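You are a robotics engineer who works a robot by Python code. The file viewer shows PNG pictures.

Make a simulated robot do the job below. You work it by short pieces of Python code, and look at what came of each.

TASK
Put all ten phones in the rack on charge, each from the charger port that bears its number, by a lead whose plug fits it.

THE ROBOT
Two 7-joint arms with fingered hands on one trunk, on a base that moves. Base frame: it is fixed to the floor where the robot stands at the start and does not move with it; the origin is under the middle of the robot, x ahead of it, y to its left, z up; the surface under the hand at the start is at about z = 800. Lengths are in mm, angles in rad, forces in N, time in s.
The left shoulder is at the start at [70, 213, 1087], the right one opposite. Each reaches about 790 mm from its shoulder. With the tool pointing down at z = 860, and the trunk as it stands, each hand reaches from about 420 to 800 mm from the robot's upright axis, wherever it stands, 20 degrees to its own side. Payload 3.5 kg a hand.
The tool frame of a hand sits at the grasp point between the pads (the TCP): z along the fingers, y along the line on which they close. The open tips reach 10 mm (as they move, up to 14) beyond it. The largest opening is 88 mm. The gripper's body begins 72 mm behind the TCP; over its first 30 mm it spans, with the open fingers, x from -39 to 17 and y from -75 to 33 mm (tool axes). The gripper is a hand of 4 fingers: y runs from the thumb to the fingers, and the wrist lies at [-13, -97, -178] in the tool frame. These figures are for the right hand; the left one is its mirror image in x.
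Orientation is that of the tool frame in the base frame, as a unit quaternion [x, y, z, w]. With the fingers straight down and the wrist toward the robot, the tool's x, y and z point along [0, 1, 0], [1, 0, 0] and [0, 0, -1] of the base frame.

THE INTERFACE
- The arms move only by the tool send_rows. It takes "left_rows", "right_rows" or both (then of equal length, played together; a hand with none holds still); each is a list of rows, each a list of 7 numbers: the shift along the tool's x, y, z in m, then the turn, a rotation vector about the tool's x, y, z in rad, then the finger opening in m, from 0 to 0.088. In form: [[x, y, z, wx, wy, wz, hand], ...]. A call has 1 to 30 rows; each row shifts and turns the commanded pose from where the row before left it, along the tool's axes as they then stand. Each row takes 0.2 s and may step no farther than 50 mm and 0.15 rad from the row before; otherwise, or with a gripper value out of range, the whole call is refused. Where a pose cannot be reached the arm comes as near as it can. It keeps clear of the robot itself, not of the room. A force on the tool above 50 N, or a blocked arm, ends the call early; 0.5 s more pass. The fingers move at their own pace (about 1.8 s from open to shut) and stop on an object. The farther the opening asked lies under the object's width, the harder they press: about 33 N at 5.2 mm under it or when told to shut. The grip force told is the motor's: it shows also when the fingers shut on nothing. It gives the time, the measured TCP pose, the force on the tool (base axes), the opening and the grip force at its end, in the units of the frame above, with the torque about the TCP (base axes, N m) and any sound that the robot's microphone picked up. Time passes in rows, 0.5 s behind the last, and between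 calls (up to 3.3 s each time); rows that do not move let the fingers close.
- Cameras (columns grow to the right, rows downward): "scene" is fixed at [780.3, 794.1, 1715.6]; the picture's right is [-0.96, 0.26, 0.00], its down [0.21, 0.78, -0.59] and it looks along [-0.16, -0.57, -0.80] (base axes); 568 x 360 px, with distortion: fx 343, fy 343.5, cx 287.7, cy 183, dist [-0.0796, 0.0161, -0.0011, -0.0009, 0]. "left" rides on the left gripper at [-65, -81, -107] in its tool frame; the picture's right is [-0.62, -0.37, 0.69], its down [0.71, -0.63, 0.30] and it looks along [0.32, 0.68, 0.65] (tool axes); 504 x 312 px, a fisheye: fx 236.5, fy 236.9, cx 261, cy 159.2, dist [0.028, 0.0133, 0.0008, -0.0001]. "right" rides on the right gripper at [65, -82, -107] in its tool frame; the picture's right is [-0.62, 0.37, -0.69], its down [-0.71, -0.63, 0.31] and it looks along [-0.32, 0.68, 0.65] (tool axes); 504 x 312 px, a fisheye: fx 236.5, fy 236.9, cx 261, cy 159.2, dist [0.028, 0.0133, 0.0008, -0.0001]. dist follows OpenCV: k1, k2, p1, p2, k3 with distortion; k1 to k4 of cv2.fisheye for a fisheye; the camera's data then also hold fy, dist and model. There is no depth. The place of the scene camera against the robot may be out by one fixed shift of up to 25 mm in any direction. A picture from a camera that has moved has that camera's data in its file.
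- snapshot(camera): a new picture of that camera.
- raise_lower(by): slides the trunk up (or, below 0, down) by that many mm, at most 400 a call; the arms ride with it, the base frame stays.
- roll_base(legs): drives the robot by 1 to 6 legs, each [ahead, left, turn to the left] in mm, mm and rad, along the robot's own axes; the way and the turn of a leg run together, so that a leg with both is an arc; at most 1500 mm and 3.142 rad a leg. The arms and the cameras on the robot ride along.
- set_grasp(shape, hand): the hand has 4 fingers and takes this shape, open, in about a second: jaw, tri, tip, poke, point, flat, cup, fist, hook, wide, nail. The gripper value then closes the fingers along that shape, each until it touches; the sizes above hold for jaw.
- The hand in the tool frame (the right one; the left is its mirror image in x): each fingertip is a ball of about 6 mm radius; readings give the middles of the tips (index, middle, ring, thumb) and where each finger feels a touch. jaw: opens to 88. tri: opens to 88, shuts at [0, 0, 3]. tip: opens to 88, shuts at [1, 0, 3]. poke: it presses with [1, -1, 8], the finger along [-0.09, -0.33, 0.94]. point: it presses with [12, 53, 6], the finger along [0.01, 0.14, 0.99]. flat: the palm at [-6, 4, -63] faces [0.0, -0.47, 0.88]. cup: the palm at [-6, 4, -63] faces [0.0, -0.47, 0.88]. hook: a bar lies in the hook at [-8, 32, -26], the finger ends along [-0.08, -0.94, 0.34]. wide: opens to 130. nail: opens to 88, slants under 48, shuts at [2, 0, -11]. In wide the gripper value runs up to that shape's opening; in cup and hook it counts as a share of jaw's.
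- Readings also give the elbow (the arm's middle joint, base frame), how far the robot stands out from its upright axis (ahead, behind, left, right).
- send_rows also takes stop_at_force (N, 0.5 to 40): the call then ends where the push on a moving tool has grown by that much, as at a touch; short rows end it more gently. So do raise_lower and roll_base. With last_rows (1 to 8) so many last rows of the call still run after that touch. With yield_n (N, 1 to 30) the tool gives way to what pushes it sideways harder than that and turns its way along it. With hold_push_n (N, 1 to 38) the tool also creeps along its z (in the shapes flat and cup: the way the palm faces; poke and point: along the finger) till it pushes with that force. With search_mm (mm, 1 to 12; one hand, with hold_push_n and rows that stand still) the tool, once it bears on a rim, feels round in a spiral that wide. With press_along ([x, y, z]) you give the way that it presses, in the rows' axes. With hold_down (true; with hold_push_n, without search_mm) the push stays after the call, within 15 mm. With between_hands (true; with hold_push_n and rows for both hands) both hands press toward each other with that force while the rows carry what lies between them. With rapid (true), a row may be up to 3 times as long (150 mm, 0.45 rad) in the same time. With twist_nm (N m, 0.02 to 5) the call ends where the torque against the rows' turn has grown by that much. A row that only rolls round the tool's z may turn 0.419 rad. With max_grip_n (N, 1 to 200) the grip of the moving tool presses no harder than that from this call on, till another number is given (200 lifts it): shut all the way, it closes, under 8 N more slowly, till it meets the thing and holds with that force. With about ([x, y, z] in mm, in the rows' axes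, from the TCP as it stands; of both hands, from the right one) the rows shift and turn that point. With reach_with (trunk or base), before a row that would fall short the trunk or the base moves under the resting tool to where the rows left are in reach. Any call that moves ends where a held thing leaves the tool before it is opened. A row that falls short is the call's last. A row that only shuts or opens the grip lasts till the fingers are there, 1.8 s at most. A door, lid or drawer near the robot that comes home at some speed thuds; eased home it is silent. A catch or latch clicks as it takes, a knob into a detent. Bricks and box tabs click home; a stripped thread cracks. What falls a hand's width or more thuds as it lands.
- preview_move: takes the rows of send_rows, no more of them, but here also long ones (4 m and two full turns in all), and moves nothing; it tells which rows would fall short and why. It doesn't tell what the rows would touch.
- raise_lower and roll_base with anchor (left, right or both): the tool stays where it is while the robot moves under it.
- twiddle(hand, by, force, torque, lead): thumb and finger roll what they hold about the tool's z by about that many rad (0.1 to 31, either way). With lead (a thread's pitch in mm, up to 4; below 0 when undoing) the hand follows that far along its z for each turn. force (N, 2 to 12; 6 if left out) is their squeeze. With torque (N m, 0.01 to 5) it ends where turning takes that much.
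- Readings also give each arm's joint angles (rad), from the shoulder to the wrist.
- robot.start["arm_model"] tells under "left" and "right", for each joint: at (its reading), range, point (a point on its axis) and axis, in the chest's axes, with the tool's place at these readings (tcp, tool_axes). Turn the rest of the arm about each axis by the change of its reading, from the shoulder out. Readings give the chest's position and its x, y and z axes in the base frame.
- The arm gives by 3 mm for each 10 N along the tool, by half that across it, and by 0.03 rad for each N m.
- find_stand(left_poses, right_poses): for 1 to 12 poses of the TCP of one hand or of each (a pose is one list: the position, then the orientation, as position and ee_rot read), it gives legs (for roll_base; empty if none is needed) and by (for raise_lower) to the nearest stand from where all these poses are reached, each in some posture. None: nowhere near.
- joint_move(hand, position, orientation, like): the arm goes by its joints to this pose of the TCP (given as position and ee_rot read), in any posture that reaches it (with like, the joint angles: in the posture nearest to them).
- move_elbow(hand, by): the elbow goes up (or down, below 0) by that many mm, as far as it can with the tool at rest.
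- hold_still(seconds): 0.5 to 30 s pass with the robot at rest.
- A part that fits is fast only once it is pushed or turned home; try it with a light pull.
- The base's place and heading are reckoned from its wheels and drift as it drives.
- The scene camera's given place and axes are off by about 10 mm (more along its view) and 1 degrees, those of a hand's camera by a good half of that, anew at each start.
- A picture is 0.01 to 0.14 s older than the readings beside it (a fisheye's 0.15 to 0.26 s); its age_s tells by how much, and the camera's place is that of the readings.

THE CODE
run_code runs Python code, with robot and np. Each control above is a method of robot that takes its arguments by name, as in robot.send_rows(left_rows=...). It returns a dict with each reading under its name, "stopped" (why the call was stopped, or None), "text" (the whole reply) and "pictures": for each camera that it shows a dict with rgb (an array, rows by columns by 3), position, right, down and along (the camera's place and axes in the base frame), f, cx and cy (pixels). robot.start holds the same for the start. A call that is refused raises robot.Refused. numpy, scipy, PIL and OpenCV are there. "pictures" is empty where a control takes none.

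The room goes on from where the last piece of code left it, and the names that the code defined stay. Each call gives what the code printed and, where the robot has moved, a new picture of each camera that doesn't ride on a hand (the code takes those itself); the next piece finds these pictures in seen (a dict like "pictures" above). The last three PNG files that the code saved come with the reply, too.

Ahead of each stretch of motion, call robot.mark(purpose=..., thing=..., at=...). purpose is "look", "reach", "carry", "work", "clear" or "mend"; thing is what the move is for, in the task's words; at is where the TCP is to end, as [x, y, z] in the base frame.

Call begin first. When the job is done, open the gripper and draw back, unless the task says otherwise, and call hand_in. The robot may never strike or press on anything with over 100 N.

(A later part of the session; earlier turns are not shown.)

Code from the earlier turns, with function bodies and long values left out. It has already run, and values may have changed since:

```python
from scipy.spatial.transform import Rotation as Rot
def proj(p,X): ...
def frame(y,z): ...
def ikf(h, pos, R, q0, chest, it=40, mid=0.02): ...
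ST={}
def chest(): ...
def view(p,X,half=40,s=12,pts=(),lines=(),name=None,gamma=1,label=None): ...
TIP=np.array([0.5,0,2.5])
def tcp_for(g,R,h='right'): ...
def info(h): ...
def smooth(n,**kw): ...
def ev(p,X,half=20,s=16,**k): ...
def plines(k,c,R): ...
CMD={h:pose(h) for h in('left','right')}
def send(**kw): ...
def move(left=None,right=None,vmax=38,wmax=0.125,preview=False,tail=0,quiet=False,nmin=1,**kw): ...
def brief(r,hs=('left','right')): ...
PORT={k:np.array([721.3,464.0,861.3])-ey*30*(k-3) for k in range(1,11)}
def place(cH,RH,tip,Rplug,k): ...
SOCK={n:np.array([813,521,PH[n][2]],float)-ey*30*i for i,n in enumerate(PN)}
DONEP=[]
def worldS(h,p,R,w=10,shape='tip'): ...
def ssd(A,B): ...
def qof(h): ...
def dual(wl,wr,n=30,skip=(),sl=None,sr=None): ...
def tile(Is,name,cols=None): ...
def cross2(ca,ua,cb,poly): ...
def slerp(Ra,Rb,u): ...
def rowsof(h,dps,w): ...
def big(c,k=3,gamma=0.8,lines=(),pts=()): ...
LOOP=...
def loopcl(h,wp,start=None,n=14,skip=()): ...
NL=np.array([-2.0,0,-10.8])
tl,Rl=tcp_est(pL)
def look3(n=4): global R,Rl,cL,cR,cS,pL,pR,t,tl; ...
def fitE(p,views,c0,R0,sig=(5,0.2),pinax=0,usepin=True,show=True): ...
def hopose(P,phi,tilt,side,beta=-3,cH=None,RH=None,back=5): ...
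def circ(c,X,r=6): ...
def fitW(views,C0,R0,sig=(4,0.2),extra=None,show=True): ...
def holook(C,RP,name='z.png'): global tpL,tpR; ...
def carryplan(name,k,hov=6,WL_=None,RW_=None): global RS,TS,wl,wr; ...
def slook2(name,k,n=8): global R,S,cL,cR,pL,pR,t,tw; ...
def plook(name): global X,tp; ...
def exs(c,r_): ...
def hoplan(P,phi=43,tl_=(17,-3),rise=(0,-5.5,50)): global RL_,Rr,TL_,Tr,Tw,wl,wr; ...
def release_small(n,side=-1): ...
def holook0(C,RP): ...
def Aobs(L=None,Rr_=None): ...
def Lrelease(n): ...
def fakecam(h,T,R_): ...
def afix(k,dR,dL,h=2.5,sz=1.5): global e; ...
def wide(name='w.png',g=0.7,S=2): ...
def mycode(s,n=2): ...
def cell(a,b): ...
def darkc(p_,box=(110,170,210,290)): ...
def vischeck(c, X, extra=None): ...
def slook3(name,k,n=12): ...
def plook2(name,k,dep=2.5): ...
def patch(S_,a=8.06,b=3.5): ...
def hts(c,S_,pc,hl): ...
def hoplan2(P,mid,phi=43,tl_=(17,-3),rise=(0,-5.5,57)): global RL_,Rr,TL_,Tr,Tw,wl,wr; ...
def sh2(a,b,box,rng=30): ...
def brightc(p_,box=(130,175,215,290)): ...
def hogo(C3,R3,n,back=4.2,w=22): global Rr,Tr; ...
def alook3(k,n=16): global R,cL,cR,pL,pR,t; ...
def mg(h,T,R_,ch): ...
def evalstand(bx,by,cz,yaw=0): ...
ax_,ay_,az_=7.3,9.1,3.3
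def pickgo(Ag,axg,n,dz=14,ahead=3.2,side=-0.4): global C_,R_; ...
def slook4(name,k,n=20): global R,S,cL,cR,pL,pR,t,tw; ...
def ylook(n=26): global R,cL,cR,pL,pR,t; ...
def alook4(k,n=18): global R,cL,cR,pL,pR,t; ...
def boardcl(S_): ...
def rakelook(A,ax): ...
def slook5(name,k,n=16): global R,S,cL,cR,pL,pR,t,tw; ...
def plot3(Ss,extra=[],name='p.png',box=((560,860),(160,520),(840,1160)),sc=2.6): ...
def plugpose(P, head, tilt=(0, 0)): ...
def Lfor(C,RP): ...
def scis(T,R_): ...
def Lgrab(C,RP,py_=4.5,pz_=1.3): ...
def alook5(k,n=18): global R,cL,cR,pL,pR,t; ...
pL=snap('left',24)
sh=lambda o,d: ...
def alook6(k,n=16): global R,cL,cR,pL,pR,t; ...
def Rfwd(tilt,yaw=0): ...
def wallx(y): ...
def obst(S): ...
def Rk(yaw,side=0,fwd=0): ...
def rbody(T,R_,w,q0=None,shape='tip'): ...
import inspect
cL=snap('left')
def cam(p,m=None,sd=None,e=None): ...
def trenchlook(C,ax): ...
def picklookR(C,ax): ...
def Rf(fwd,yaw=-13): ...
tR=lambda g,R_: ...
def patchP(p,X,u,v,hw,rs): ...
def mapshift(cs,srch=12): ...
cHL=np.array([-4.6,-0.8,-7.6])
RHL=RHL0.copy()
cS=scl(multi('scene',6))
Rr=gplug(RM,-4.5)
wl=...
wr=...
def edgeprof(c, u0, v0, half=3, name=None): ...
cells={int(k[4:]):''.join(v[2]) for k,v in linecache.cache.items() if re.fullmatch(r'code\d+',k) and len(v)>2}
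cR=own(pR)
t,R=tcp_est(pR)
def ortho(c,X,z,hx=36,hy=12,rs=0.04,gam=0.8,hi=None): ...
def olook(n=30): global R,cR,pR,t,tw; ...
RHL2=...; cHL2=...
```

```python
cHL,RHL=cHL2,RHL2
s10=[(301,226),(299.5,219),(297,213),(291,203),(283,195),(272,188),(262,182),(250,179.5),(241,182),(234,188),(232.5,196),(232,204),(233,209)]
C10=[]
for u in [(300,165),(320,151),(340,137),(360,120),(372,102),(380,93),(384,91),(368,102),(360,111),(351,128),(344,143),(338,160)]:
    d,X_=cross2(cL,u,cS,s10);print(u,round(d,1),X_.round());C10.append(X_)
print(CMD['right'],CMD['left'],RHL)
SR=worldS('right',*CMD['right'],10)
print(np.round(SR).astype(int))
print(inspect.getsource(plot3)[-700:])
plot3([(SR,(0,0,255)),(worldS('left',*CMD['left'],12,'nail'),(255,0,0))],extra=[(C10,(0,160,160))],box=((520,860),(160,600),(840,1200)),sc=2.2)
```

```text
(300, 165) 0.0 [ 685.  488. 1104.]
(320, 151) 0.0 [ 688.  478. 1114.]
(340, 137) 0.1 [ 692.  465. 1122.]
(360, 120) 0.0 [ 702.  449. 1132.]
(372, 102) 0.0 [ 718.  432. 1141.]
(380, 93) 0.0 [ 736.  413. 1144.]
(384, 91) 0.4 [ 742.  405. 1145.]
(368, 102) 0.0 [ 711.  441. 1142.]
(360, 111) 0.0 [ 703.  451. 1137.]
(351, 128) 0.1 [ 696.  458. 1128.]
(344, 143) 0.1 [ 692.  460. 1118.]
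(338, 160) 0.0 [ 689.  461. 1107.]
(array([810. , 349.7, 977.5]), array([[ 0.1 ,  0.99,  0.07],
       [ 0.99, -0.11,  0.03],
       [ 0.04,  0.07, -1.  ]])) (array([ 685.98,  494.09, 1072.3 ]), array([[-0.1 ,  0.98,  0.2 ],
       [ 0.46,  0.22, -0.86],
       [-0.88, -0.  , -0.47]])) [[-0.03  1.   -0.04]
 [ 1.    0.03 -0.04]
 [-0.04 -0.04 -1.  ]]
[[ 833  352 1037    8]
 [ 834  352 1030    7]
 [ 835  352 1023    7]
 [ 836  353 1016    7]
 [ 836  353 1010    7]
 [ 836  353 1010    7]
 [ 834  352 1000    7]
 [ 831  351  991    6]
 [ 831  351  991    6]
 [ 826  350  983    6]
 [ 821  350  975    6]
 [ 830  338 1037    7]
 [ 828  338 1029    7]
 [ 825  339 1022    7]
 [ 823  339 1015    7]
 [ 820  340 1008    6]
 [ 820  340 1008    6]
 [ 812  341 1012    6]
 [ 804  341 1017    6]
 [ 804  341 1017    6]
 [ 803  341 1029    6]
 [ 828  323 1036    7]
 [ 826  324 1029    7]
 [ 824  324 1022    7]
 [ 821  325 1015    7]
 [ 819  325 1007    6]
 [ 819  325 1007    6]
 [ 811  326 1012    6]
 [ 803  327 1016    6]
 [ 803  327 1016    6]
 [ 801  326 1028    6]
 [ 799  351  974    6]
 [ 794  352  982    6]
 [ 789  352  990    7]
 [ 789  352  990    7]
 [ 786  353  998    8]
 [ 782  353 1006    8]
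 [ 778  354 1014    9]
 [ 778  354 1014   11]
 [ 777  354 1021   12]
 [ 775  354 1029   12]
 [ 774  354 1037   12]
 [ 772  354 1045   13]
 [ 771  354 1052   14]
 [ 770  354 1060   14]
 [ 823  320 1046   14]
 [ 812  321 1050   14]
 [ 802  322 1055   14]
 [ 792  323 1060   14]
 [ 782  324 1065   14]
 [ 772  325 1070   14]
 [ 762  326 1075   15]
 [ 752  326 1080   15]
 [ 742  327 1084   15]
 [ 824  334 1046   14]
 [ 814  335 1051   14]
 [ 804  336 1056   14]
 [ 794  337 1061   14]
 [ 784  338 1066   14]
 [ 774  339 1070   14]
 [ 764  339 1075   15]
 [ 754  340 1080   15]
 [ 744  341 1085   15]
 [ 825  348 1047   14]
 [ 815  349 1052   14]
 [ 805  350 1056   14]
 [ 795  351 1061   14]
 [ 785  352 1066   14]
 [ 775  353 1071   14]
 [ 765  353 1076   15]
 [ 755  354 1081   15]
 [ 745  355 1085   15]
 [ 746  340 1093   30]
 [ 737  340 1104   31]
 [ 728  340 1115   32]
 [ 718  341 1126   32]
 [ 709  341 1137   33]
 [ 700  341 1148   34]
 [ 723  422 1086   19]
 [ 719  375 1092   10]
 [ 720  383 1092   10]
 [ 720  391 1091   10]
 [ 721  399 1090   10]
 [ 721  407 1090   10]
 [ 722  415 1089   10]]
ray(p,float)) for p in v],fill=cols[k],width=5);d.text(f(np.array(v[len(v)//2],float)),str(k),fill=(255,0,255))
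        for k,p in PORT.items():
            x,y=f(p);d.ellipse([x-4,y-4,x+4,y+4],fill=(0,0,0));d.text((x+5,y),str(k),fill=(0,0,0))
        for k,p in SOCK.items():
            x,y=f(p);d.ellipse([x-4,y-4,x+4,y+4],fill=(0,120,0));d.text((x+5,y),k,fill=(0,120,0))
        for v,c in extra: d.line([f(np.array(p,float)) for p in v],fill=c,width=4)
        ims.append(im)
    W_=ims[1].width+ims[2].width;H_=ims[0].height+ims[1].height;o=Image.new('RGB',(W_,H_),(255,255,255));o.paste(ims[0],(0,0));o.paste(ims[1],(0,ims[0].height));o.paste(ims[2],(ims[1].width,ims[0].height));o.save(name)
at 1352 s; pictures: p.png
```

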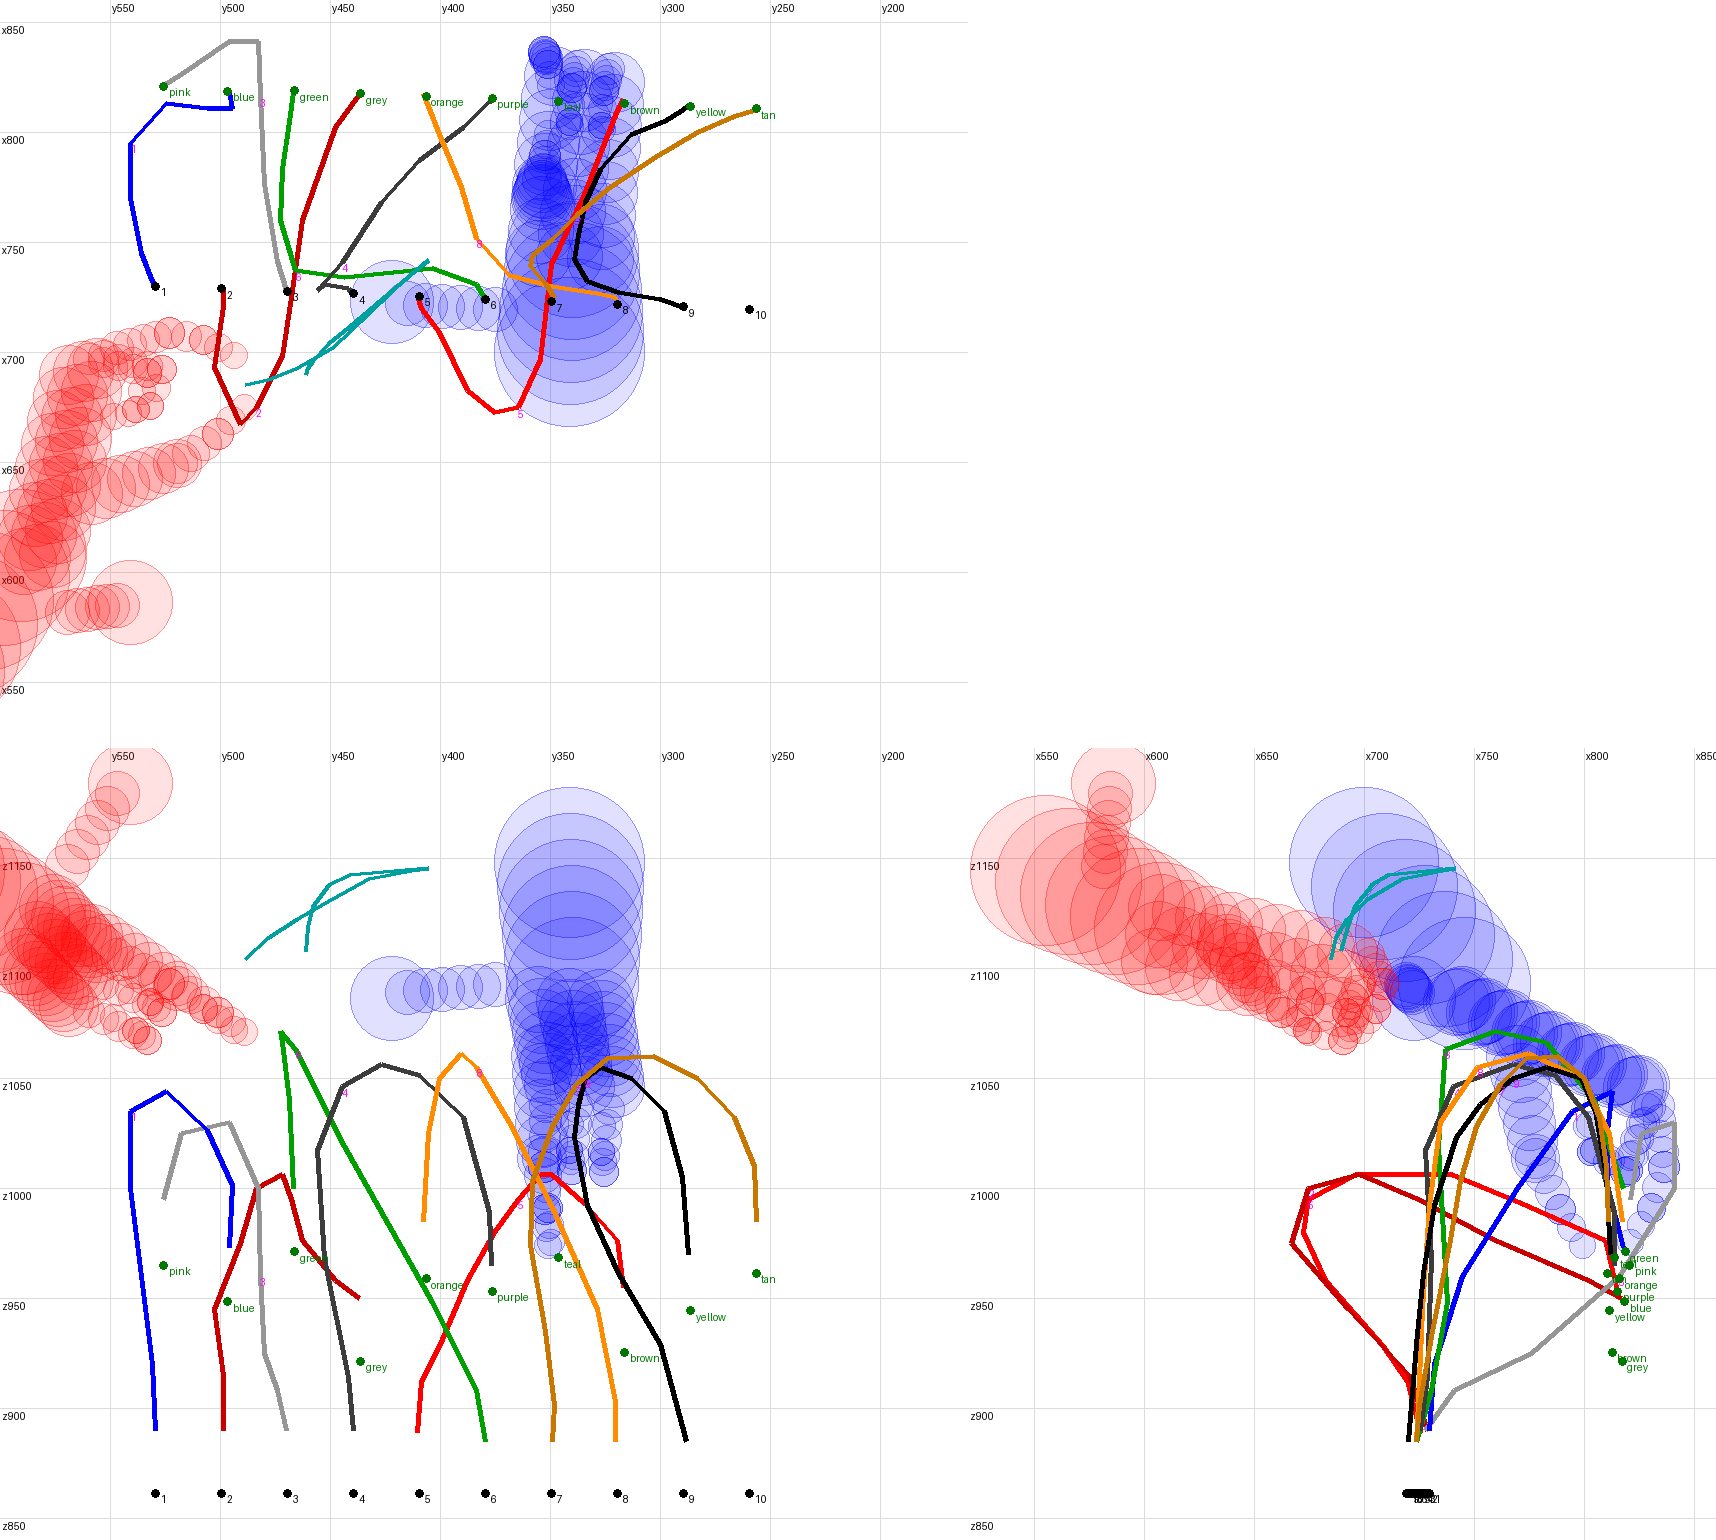

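```python
sv0=dict(CMD);pl0,Rl0=CMD['left'];print(pl0,pl0+Rl0@NL);CMD['left']=(pl0+[8,4,56],Rl0)
for P_,ph in (((712,245,1108),45),((700,235,1105),45),((690,240,1100),40)):
    hoplan2(P_,[((686,470,1136),.1),((686,410,1138),.45),((P_[0]-8,P_[1]+65,1124),.82)],phi=ph,tl_=(13,-3),rise=(0.4,-10,57))
    print([w[0].round() for w in wr],[w[0].round() for w in wl]);print(Rr)
CMD.update(sv0)
```

```text
[ 685.98  494.09 1072.3 ] [ 684.08  502.48 1079.14]
mutual 31 at 30; dist [218. 207. 191. 175. 157. 138. 122. 109.  91.  73.  68.]
  left clear 132.2 ('Ptan', 1.0) ikerr 0.1 margin 0.27 [ 1.77 -0.14  1.29  1.47  0.72  1.31  0.79]
  right clear 29.0 ('Pteal', 0.0) ikerr 0.1 margin 0.29 [ 2.68  0.39  0.6   1.71  0.96 -0.38  0.42]
[73, 75, 78, 76, 76, 79, 79, 80, 77, 77, 78, 75, 75, 75] [7, -2, -1, 9, 28, 43, 60, 78, 98, 118, 133, 141, 150, 160]
grasp ik 0.0 0.43 [ 719.  238. 1105.] [ 675.  196. 1135.]
[array([ 786.,  282., 1095.]), array([ 722.,  202., 1140.]), array([ 675.,  196., 1135.])] [array([ 686.,  470., 1136.]), array([ 686.,  410., 1138.]), array([ 704.,  310., 1124.]), array([ 719.,  238., 1105.])]
[[ 0.7   0.71  0.08]
 [ 0.66 -0.68  0.31]
 [ 0.27 -0.16 -0.95]]
mutual 31 at 30; dist [218. 208. 191. 176. 158. 139. 123. 110.  91.  72.  68.]
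  left clear 138.2 ('Ptan', 1.0) ikerr 0.1 margin 0.22 [ 1.76 -0.18  1.32  1.45  0.82  1.34  0.87]
  right clear 29.0 ('Pteal', 0.0) ikerr 0.1 margin 0.25 [ 2.71  0.42  0.58  1.77  0.96 -0.36  0.42]
[73, 75, 78, 76, 77, 80, 82, 86, 84, 88, 88, 86, 86, 86] [7, -3, -3, 9, 30, 44, 62, 82, 102, 123, 141, 151, 161, 173]
grasp ik 0.0 0.4 [ 707.  228. 1102.] [ 663.  186. 1132.]
[array([ 784.,  278., 1093.]), array([ 714.,  192., 1137.]), array([ 663.,  186., 1132.])] [array([ 686.,  470., 1136.]), array([ 686.,  410., 1138.]), array([ 692.,  300., 1124.]), array([ 707.,  228., 1102.])]
[[ 0.7   0.71  0.08]
 [ 0.66 -0.68  0.31]
 [ 0.27 -0.16 -0.95]]
mutual 31 at 30; dist [218. 207. 190. 173. 154. 136. 120. 107.  86.  69.  68.]
  left clear 140.5 ('tan', 1.0) ikerr 0.1 margin 0.30 [ 1.79 -0.1   1.26  1.58  0.65  1.3   0.77]
  right clear 29.0 ('Pteal', 0.0) ikerr 0.1 margin 0.25 [ 2.72  0.4   0.62  1.81  1.01 -0.37  0.54]
[73, 75, 78, 75, 76, 80, 82, 87, 88, 92, 91, 87, 83, 83] [7, -3, -4, 11, 29, 45, 64, 84, 105, 127, 142, 153, 165, 177]
grasp ik 0.0 0.4 [ 697.  232. 1096.] [ 649.  194. 1127.]
[array([ 781.,  282., 1090.]), array([ 706.,  200., 1132.]), array([ 649.,  194., 1127.])] [array([ 686.,  470., 1136.]), array([ 686.,  410., 1138.]), array([ 682.,  305., 1124.]), array([ 697.,  232., 1096.])]
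[[ 0.76  0.65  0.09]
 [ 0.6  -0.74  0.3 ]
 [ 0.26 -0.18 -0.95]]
at 1352 s; pictures: none, as the robot has not moved
```

```python
if 'teal' not in DONEP: DONEP.append('teal')
sv0=dict(CMD);pl0,Rl0=CMD['left'];p0,R0=CMD['right'];rise=np.array([0.4,-9.1,56.5]);dl=np.array([8,4,56.])
CMD['left']=(pl0+dl,Rl0);CMD['right']=(p0+rise,R0)
TL_,RL_,Tr,Rr=hopose(np.array([705,240,1103.]),43,(13,-3),-1);Tw=Tr-50*Rr[:,0]-32*Rr[:,2]
wr=[(np.array([804,320,1078.]),slerp(R0,Rr,.06),23),(np.array([775,272,1108.]),slerp(R0,Rr,.28),23),(np.array([712,200,1136.]),slerp(R0,Rr,.7),22),(Tw,Rr,22)]
wl=[(np.array([692,478,1136.]),slerp(Rl0,RL_,.08),0),(np.array([688,415,1138.]),slerp(Rl0,RL_,.42),0),(np.array([696,305,1122.]),slerp(Rl0,RL_,.82),0),(TL_,RL_,0)]
T=dual(wl,wr);print(loopcl('left',wl),loopcl('right',wr));print(TL_,Tw);CMD.update(sv0)
robot.mark(purpose='clear',thing='small plug in phone 10',at=(p0+rise).round().tolist())
rr=rowsof('right',[[1.0,-0.8,5]],0)+rowsof('right',[[0.4,-0.3,3],[0.3,0,2.5],[0.2,0,3]],20)+rowsof('right',[[0,-1,9],[-0.5,-2.5,15],[-1,-4.5,19]],23)
lr=rowsof('left',[dl*u for u in (.05,.11,.16,.18,.18,.17,.15)],0)
r=send(left_rows=lr,right_rows=rr);brief(r,['right','left']);print(r.get('heard'));info('right');info('left')
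look3(4)
tile([big(cR,2),view(cL,(335,170),80,6,gamma=1.0),view(cS,(250,195),62,8,gamma=0.9),view(cR,SOCK['teal']+[0,0,15],50,9)],'z.png',2)
```

```text
mutual 31 at 30; dist [217. 199. 180. 165. 148. 130. 114. 102.  87.  71.  68.]
  left clear 132.8 ('Ptan', 1.0) ikerr 0.1 margin 0.27 [ 1.78 -0.13  1.27  1.5   0.67  1.3   0.76]
  right clear 28.5 ('Pteal', 0.0) ikerr 0.1 margin 0.28 [ 2.69  0.4   0.6   1.74  0.97 -0.37  0.46]
[73, 75, 76, 74, 76, 78, 78, 82, 79, 82, 81, 80, 78, 77] [8, 3, 7, 14, 29, 45, 60, 78, 97, 117, 136, 145, 156, 166]
[ 712.19  232.44 1099.58] [ 666.24  192.46 1130.  ]
t 1354.0 stopped=None
 right p=[812.4, 340.7, 1032.1] F=[-1.0, 0.4, -1.2] w=22.4 g=0.0 q=[ 2.19 -0.06  0.53  1.14  0.59 -0.27 -0.07]
 left p=[692.6, 499.6, 1127.7] F=[-0.1, 0.1, -0.2] w=11.4 g=6.9 q=[2.25 0.92 0.94 2.02 0.25 0.2  0.13]
   touch [[-2.1, 5.9, -10.1], None, None, [-2.6, -8.9, -11.0]]
None
  tips [[-0.4, 18.0, 3.1], [-0.2, -18.0, 4.0]] mid [ 812.6  340.5 1028.5] touch None
  tips [[-2.6, 10.8, -11.6], [-2.7, -13.7, -11.6]] mid [ 689.2  508.1 1135.4] touch [[-2.1, 5.9, -10.1], None, None, [-2.6, -8.9, -11.0]]
at 1354 s; pictures: scene, z.png
```

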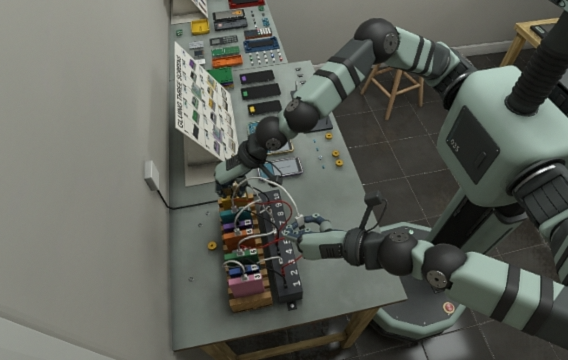

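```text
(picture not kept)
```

```python
look3(14)
print(ST['right_contact_force'],ST['right_wrist_torque'],ST['right_touch'],ST['right_fingertips'])
SR=worldS('right',t,R,23)
l9=[(np.array(a,float),np.array(b,float),(255,255,0)) for a,b in zip(LOOP[9][:-1],LOOP[9][1:])]
print(plines('A',tl,Rl)[0])
tile([view(cL,(355,185),32,15,gamma=0.6),view(cR,(280,220),60,8,gamma=0.6),view(cS,(240,190),30,16,gamma=0.6),view(cL,(355,185),32,15,gamma=0.6,lines=[circ(cL,t+R@np.array(x)) for x in ST['right_fingertips']])],'z.png',2)
for u in [(810,290,1005),(805,298,1035),(799,313,1050),(783,327,1055),(768,334,1050)]: print(u,proj(cL,u).round(),proj(cR,u).round(),proj(cS,u).round())
```

```text
Traceback (most recent call last):
  File "code789", line 2, in <module>
    print(ST['right_contact_force'],ST['right_wrist_torque'],ST['right_touch'],ST['right_fingertips'])
                                                             ~~^^^^^^^^^^^^^^^
KeyError: 'right_touch'
at 1354 s; pictures: none, as the robot has not moved
```

```python
print(ST['right_contact_force'],ST['right_wrist_torque'],ST['right_fingertips'])
tile([view(cL,(355,185),32,15,gamma=0.6),view(cR,(280,220),60,8,gamma=0.6),view(cS,(240,190),30,16,gamma=0.6),view(cL,(355,185),32,15,gamma=0.6,lines=[circ(cL,t+R@np.array(x)) for x in ST['right_fingertips']])],'z.png',2)
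for u in [(810,290,1005),(805,298,1035),(799,313,1050),(783,327,1055),(768,334,1050)]: print(u,proj(cL,np.array(u,float)).round(),proj(cR,np.array(u,float)).round(),proj(cS,np.array(u,float)).round())
```

```text
[-1.0, 0.4, -1.2] [0.01, 0.01, 0.0] [[-0.4, 18.0, 3.1], [-6.6, -2.9, -41.4], [-21.2, -6.4, -46.4], [-0.2, -18.0, 4.0]]
(810, 290, 1005) [358. 199.] [271. 243.] [231. 184.]
(805, 298, 1035) [364. 189.] [293. 238.] [232. 179.]
(799, 313, 1050) [363. 184.] [296. 231.] [234. 180.]
(783, 327, 1055) [363. 189.] [283. 242.] [242. 182.]
(768, 334, 1050) [362. 200.] [260. 263.] [249. 184.]
at 1354 s; pictures: z.png
```

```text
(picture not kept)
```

```python
robot.mark(purpose='carry',thing='large plug of the lead for phone 10, to the right hand',at=TL_.round().tolist())
r=smooth(16,left=wl,right=wr,tail=3);print(r.get('heard'));info('left')
look3(8);CA=tl+Rl@cHL;RA=Rl@RHL
holook0(CA,RA)
```

```text
t 1358.7 stopped=None
 left p=[711.4, 236.2, 1098.5] F=[0.1, -0.15, 0.07] w=11.3 g=7.0 q=[ 1.77 -0.1   1.27  1.54  0.65  1.33  0.74]
   touch [[-2.7, 8.6, -10.5], None, None, [-1.6, -7.7, -10.4]]
 right p=[667.4, 192.7, 1129.3] F=[0.15, 0.09, -0.23] w=21.5 g=0.0 q=[ 2.7   0.4   0.6   1.76  0.98 -0.36  0.47]
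  err left [-0.8  3.8 -1.1] [-0.1 -0.4 -0.3]
  err right [ 1.2  0.2 -0.7] [-0.1 -0.1  0.3]
None
  tips [[-2.6, 10.8, -11.6], [-2.4, -13.2, -12.7]] mid [ 702.4  243.9 1102.3] touch [[-2.7, 8.6, -10.5], None, None, [-1.6, -7.7, -10.4]]
at 1359 s; pictures: scene, z.png
```

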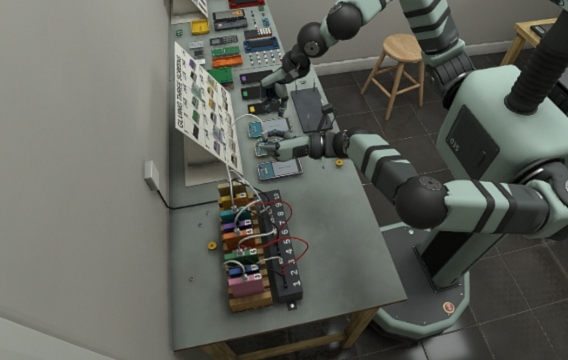

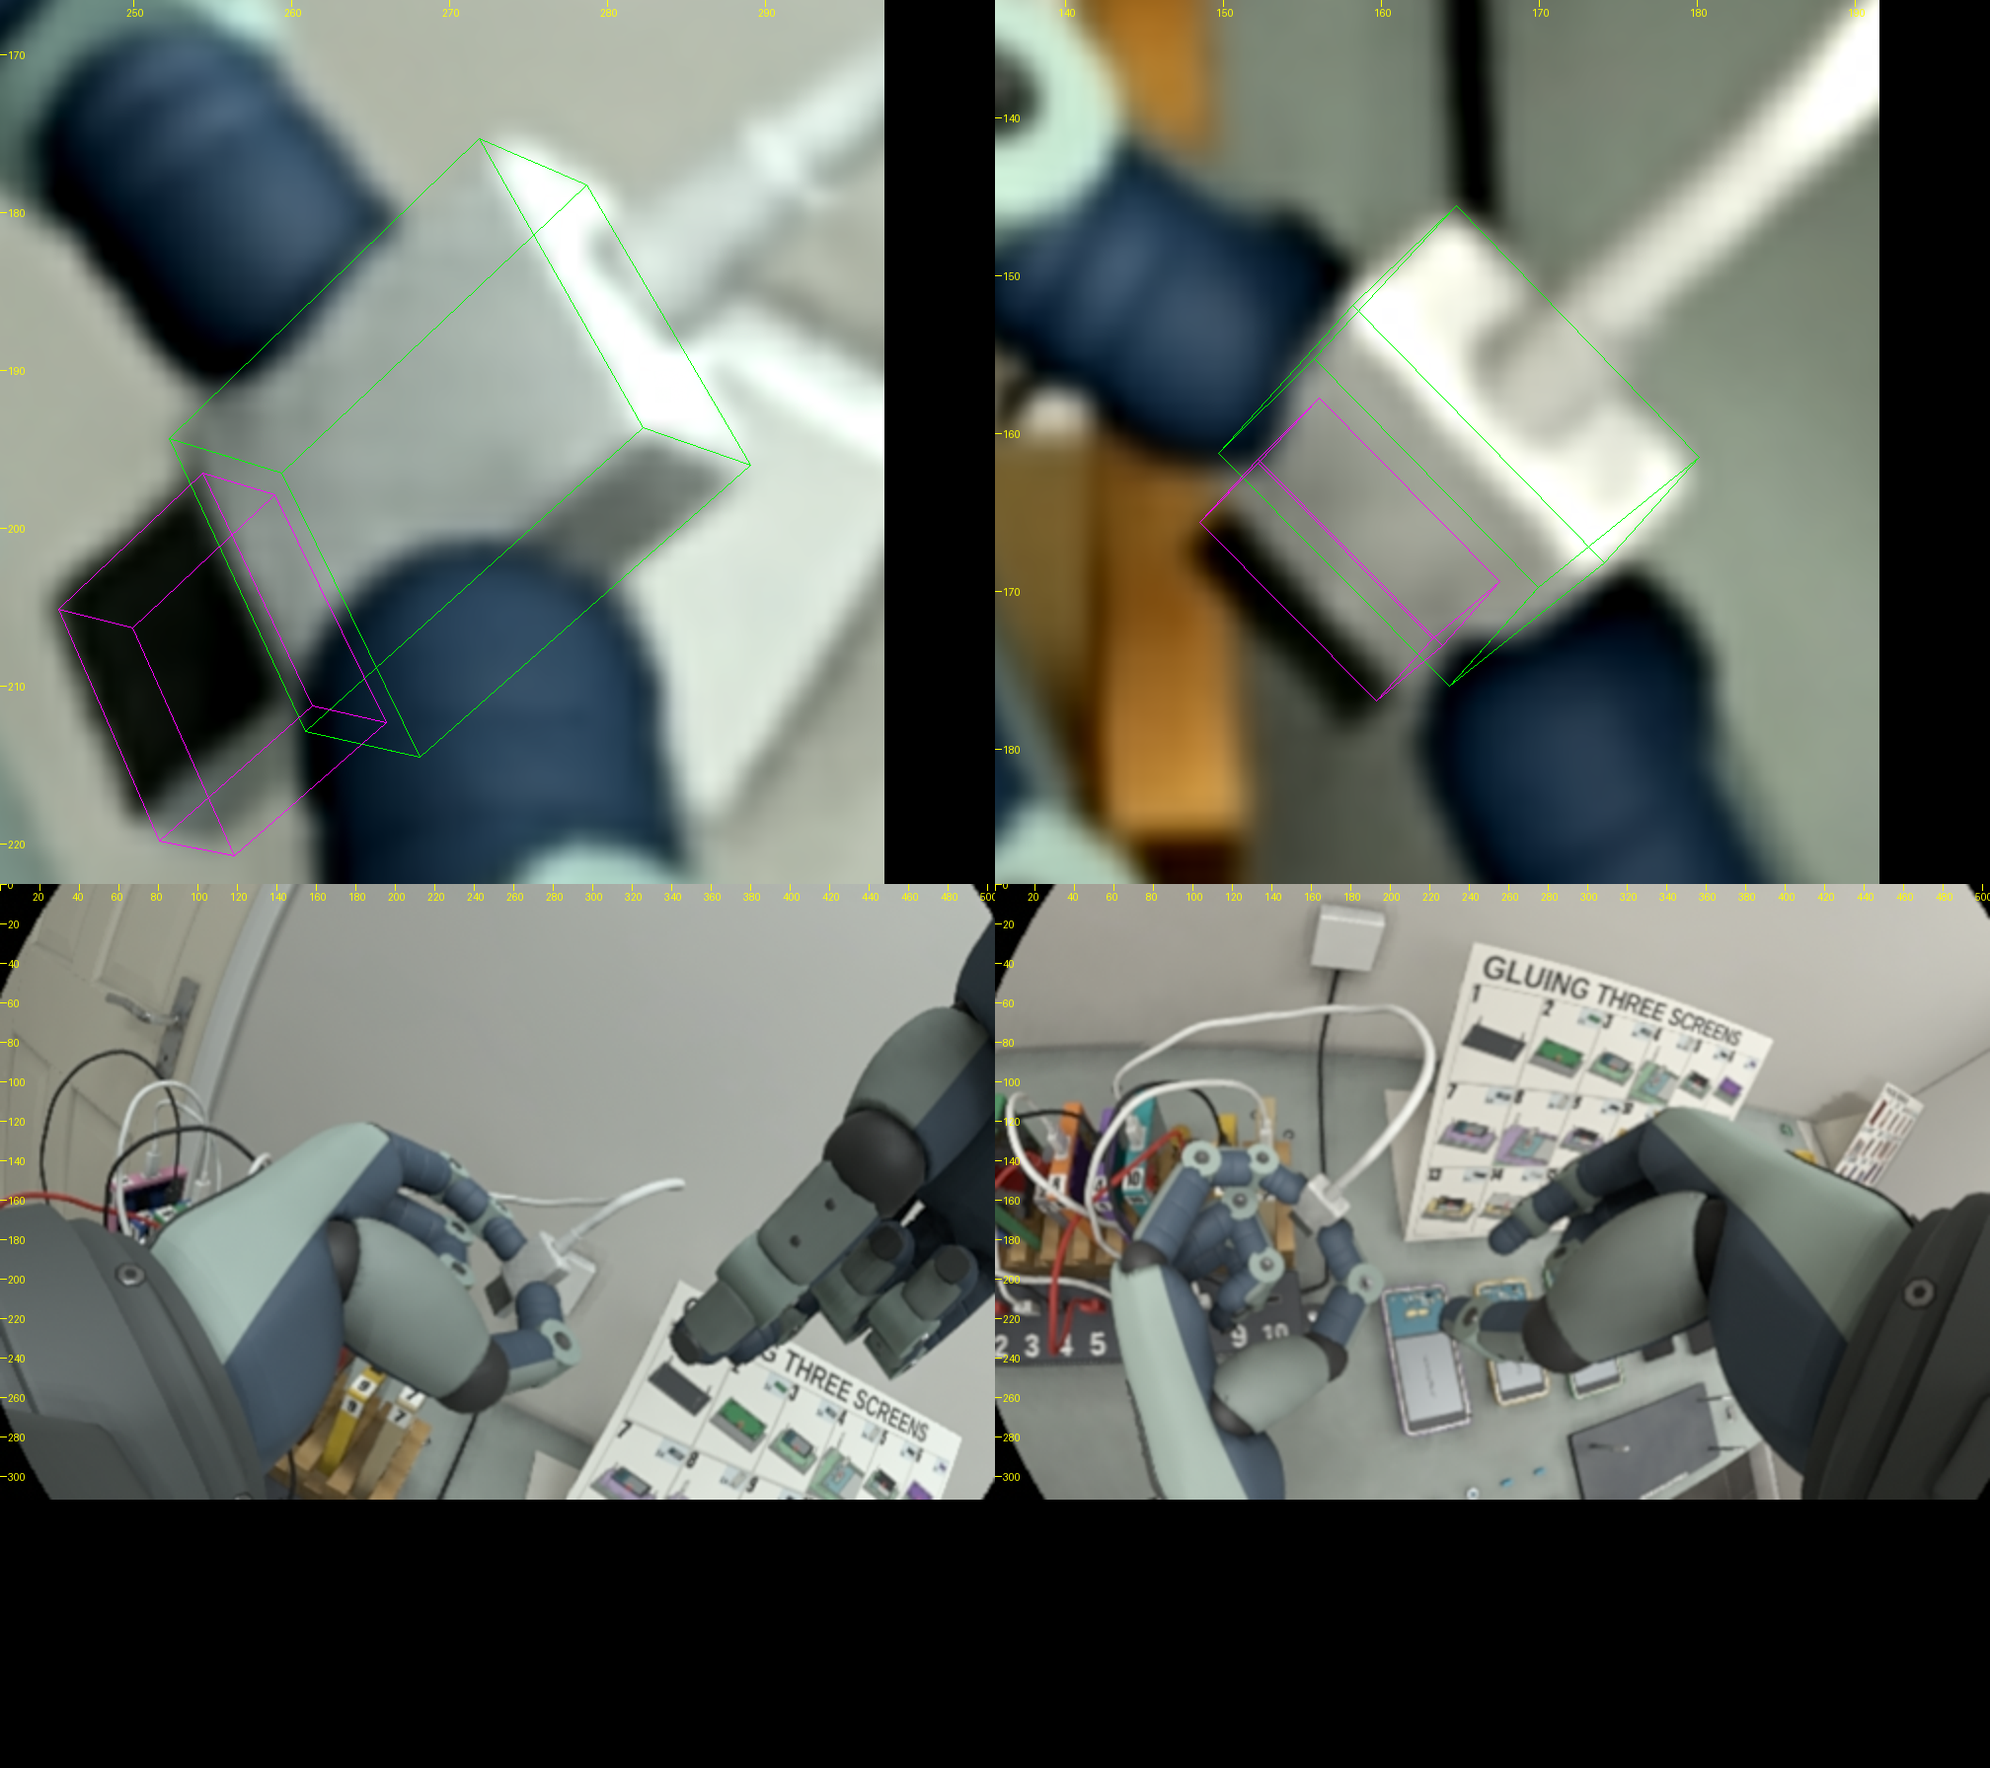

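```python
look3(14)
oL=Aobs({'+b+':(272.5,175.3),'-b+':(282.2,194.2),'-b-':(289,196.2),'+t+':(244.8,204.3),'-t+':(250.3,218),'-t-':(255.8,219.8)})+[((ax_,ay_,az_),(-ax_,ay_,az_),(256.5,203.5))]
oR=Aobs({'+b-':(164.5,145.8),'+b+':(157.8,152.2),'-b+':(173,169),'-b-':(180,162.7),'+t+':(148,166.5),'-t+':(158.3,178)})+[((ax_,ay_,az_),(-ax_,ay_,az_),(155.7,169.7))]
C3,R3=fitW([(cL,0.8,oL),(cR,0.4,oR)],CA,RA);print(C3-CA,R3.T@(tl+Rl@NL-C3),R3)
tile([ev(cL,C3,28,16,lines=plines('A',C3,R3)),ev(cR,C3,22,20,lines=plines('A',C3,R3)),view(cL,C3,28,16,gamma=1.2),view(cR,C3,22,20,gamma=1.2)],'z.png',2)
```

```text
res [ 0.2  0.1 -0.1 -0.8 -0.5 -0.2 -0.1 -0.2  0.2  1.  -0.6  0.4  0.5  0.   0.9  0.5  0.3  0.4 -0.2 -0.8  0.  -0.8 -0.1 -0.2 -0.   1. ] offs [ 0.5  0.2 -0.1  0.1] 
 d(local) [-0.1 -0.4  1. ] rot(local) [ 1.6  1.3 -1. ]
[-0.73  0.55  0.48] [0.95 4.26 1.32] [[ 0.74  0.05 -0.67]
 [ 0.63  0.3   0.72]
 [ 0.23 -0.95  0.19]]
at 1359 s; pictures: z.png
```

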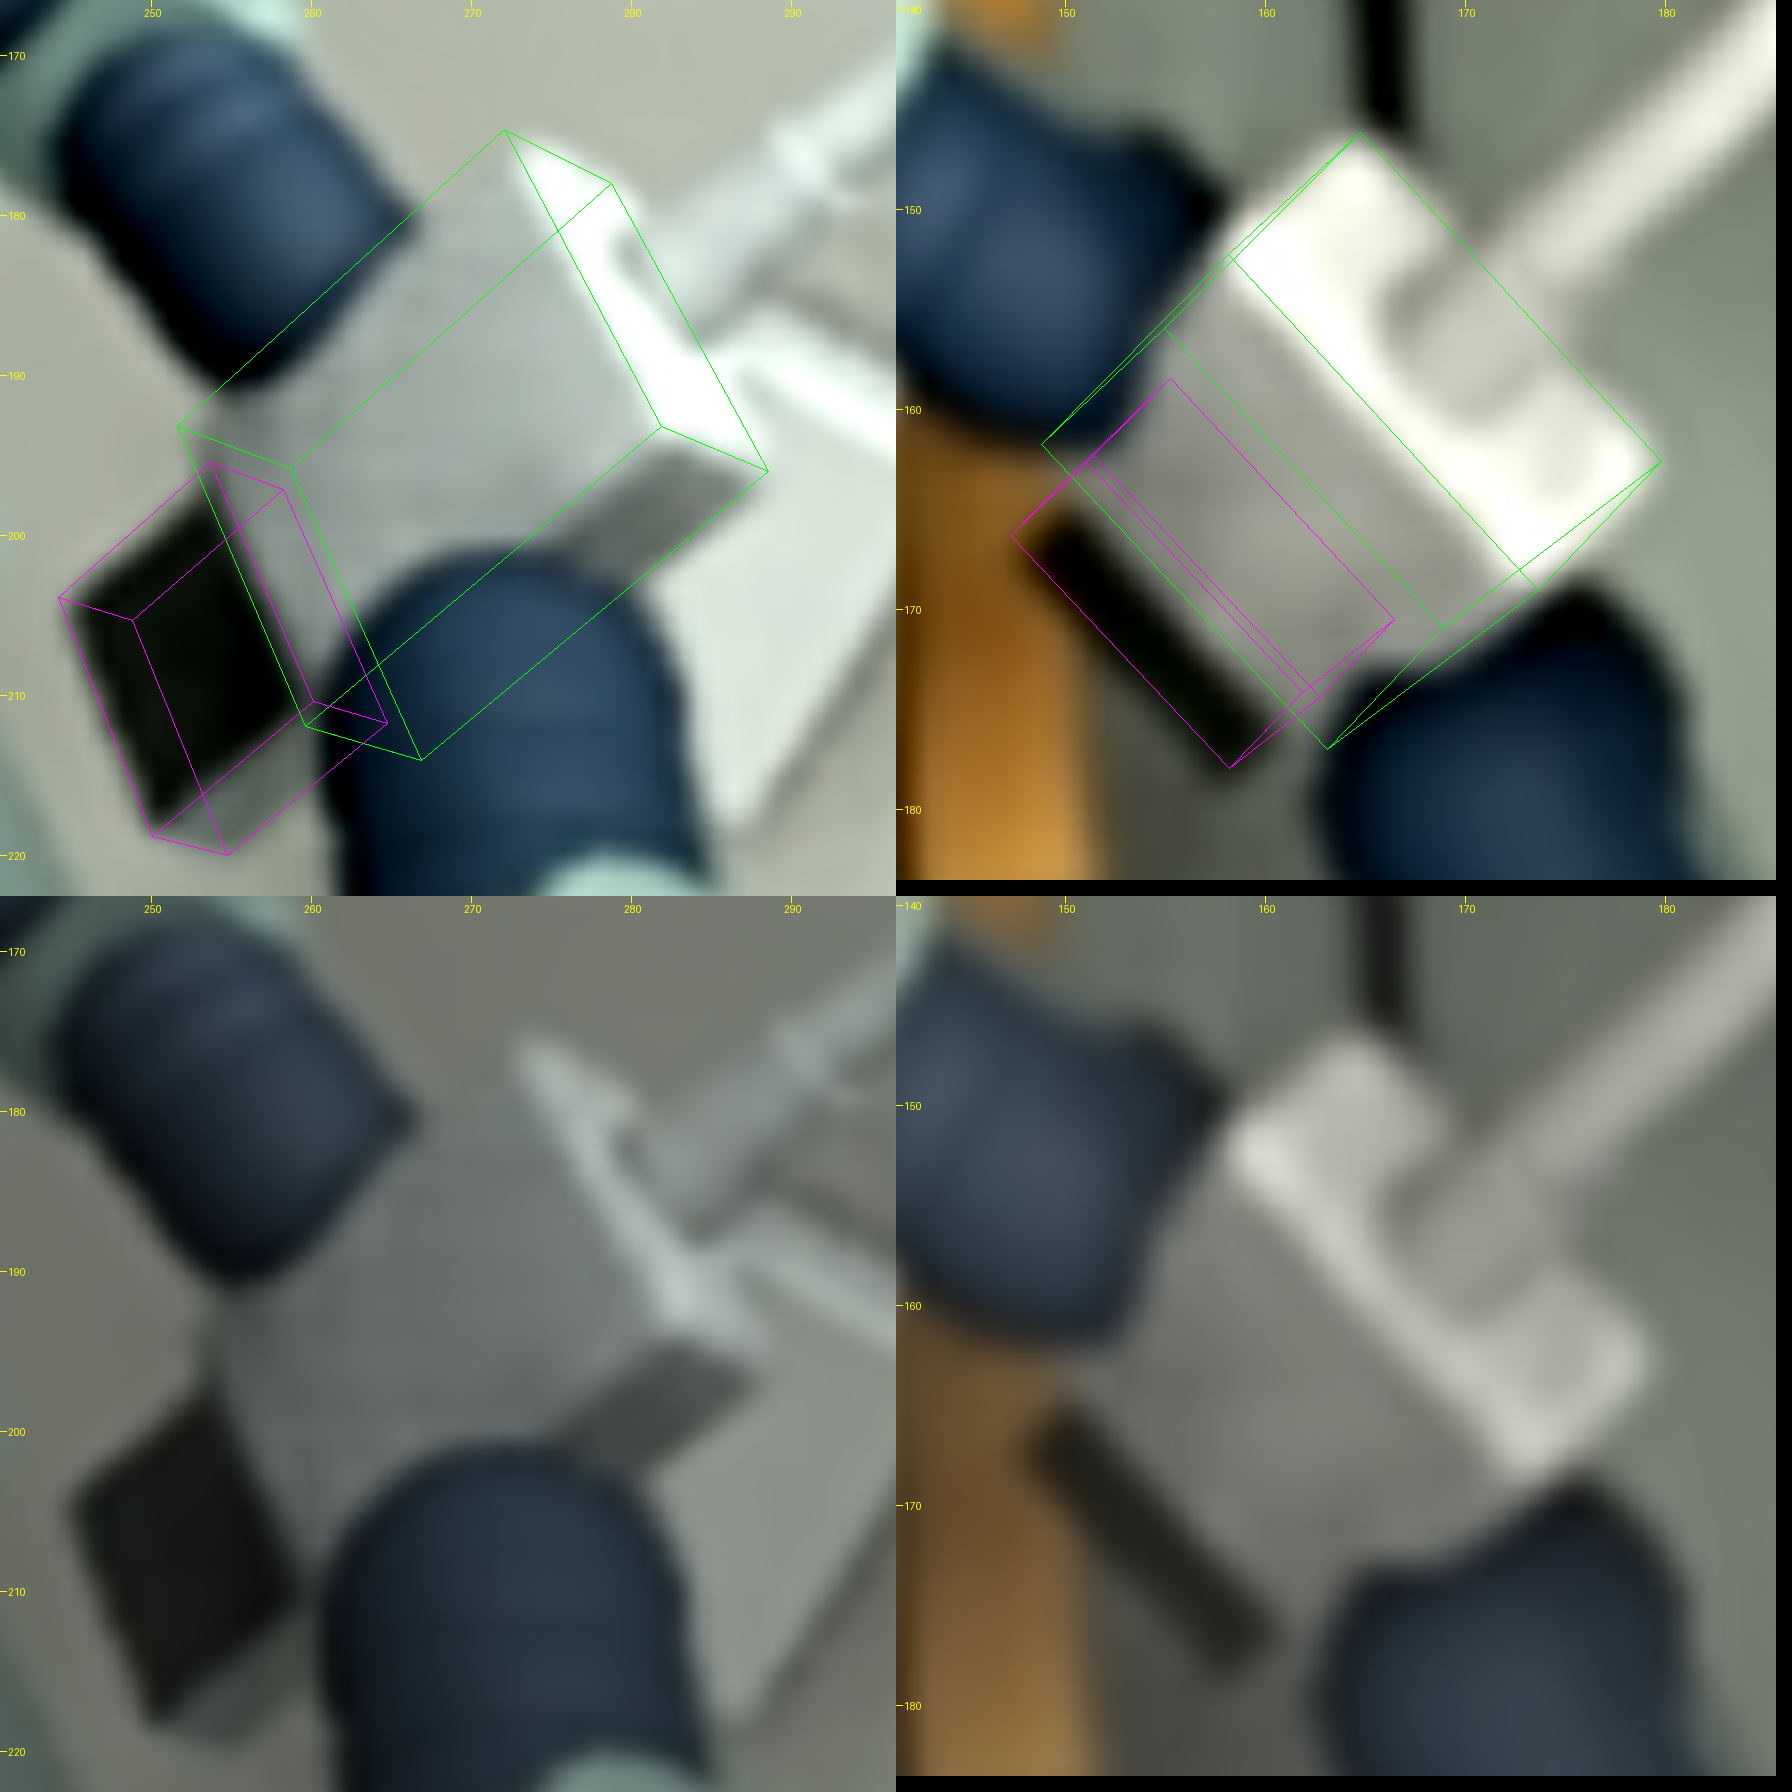

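```python
y_=R3@np.array([-0.11,0.0,-1.0]);y_/=np.linalg.norm(y_);Rr=frame(y_,R3@np.array([0.02,1,0]));Tr=tcp_for(C3+R3@np.array([-0.2,-4.6,0.3]),Rr)
q,e_,m_=ikf('right',Tr,Rr,qof('right'),chest());print(e_,m_,ssd(worldS('right',Tr,Rr,22),worldS('left',tl,Rl,12,'nail')),np.degrees(Rot.from_matrix(Rr@CMD['right'][1].T).as_rotvec()))
assert e_<1 and np.linalg.norm(C3-CA)<5
off=(CMD['right'][0]-t)*0.7+[0,0,0.5];print(off)
wr=[(Tr+off-18*Rr[:,0]-24*Rr[:,2],Rr,22),(Tr+off-2*Rr[:,0]-12*Rr[:,2],Rr,22),(Tr+off,Rr,22)]
robot.mark(purpose='reach',thing='large plug of the lead for phone 10, in the left hand',at=Tr.round().tolist())
r=move(right=wr,nmin=8,tail=3);info('left');look3(12);holook(C3,R3)
print([(R3.T@(t+R@np.array(ST['right_fingertips'][i])-C3)).round(1) for i in(0,3)],R3.T@(t+R@TIP-C3),np.degrees(Rot.from_matrix(R.T@Rr).as_rotvec()))
```

```text
1.6218439513001682e-13 0.43551895467447244 1.8703690501664507 [ 0.97  3.62 -6.9 ]
[-0.99 -0.06  1.07]
t 1361.0 stopped=None
 right p=[701.5, 237.6, 1112.4] F=[-0.01, -0.08, 0.41] w=21.5 g=0.1 q=[ 2.53  0.19  0.64  1.52  1.02 -0.49  0.58]
  err right [-0.5 -0.5 -1.3] [-0.3 -0.   0.1]
  tips [[-2.6, 10.8, -11.6], [-2.4, -13.2, -12.7]] mid [ 702.2  243.7 1102.3] touch [[-3.2, 7.9, -11.3], None, None, [-2.4, -8.0, -11.2]]
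R pinch in plug [-1.7 -3.6  1.7]
[array([ -3.2,  -4.4, -15.3]), array([-0.2, -2.8, 18.8])] [-1.49 -4.29  0.86] [0.22 0.14 0.1 ]
at 1361 s; pictures: scene, z.png
```

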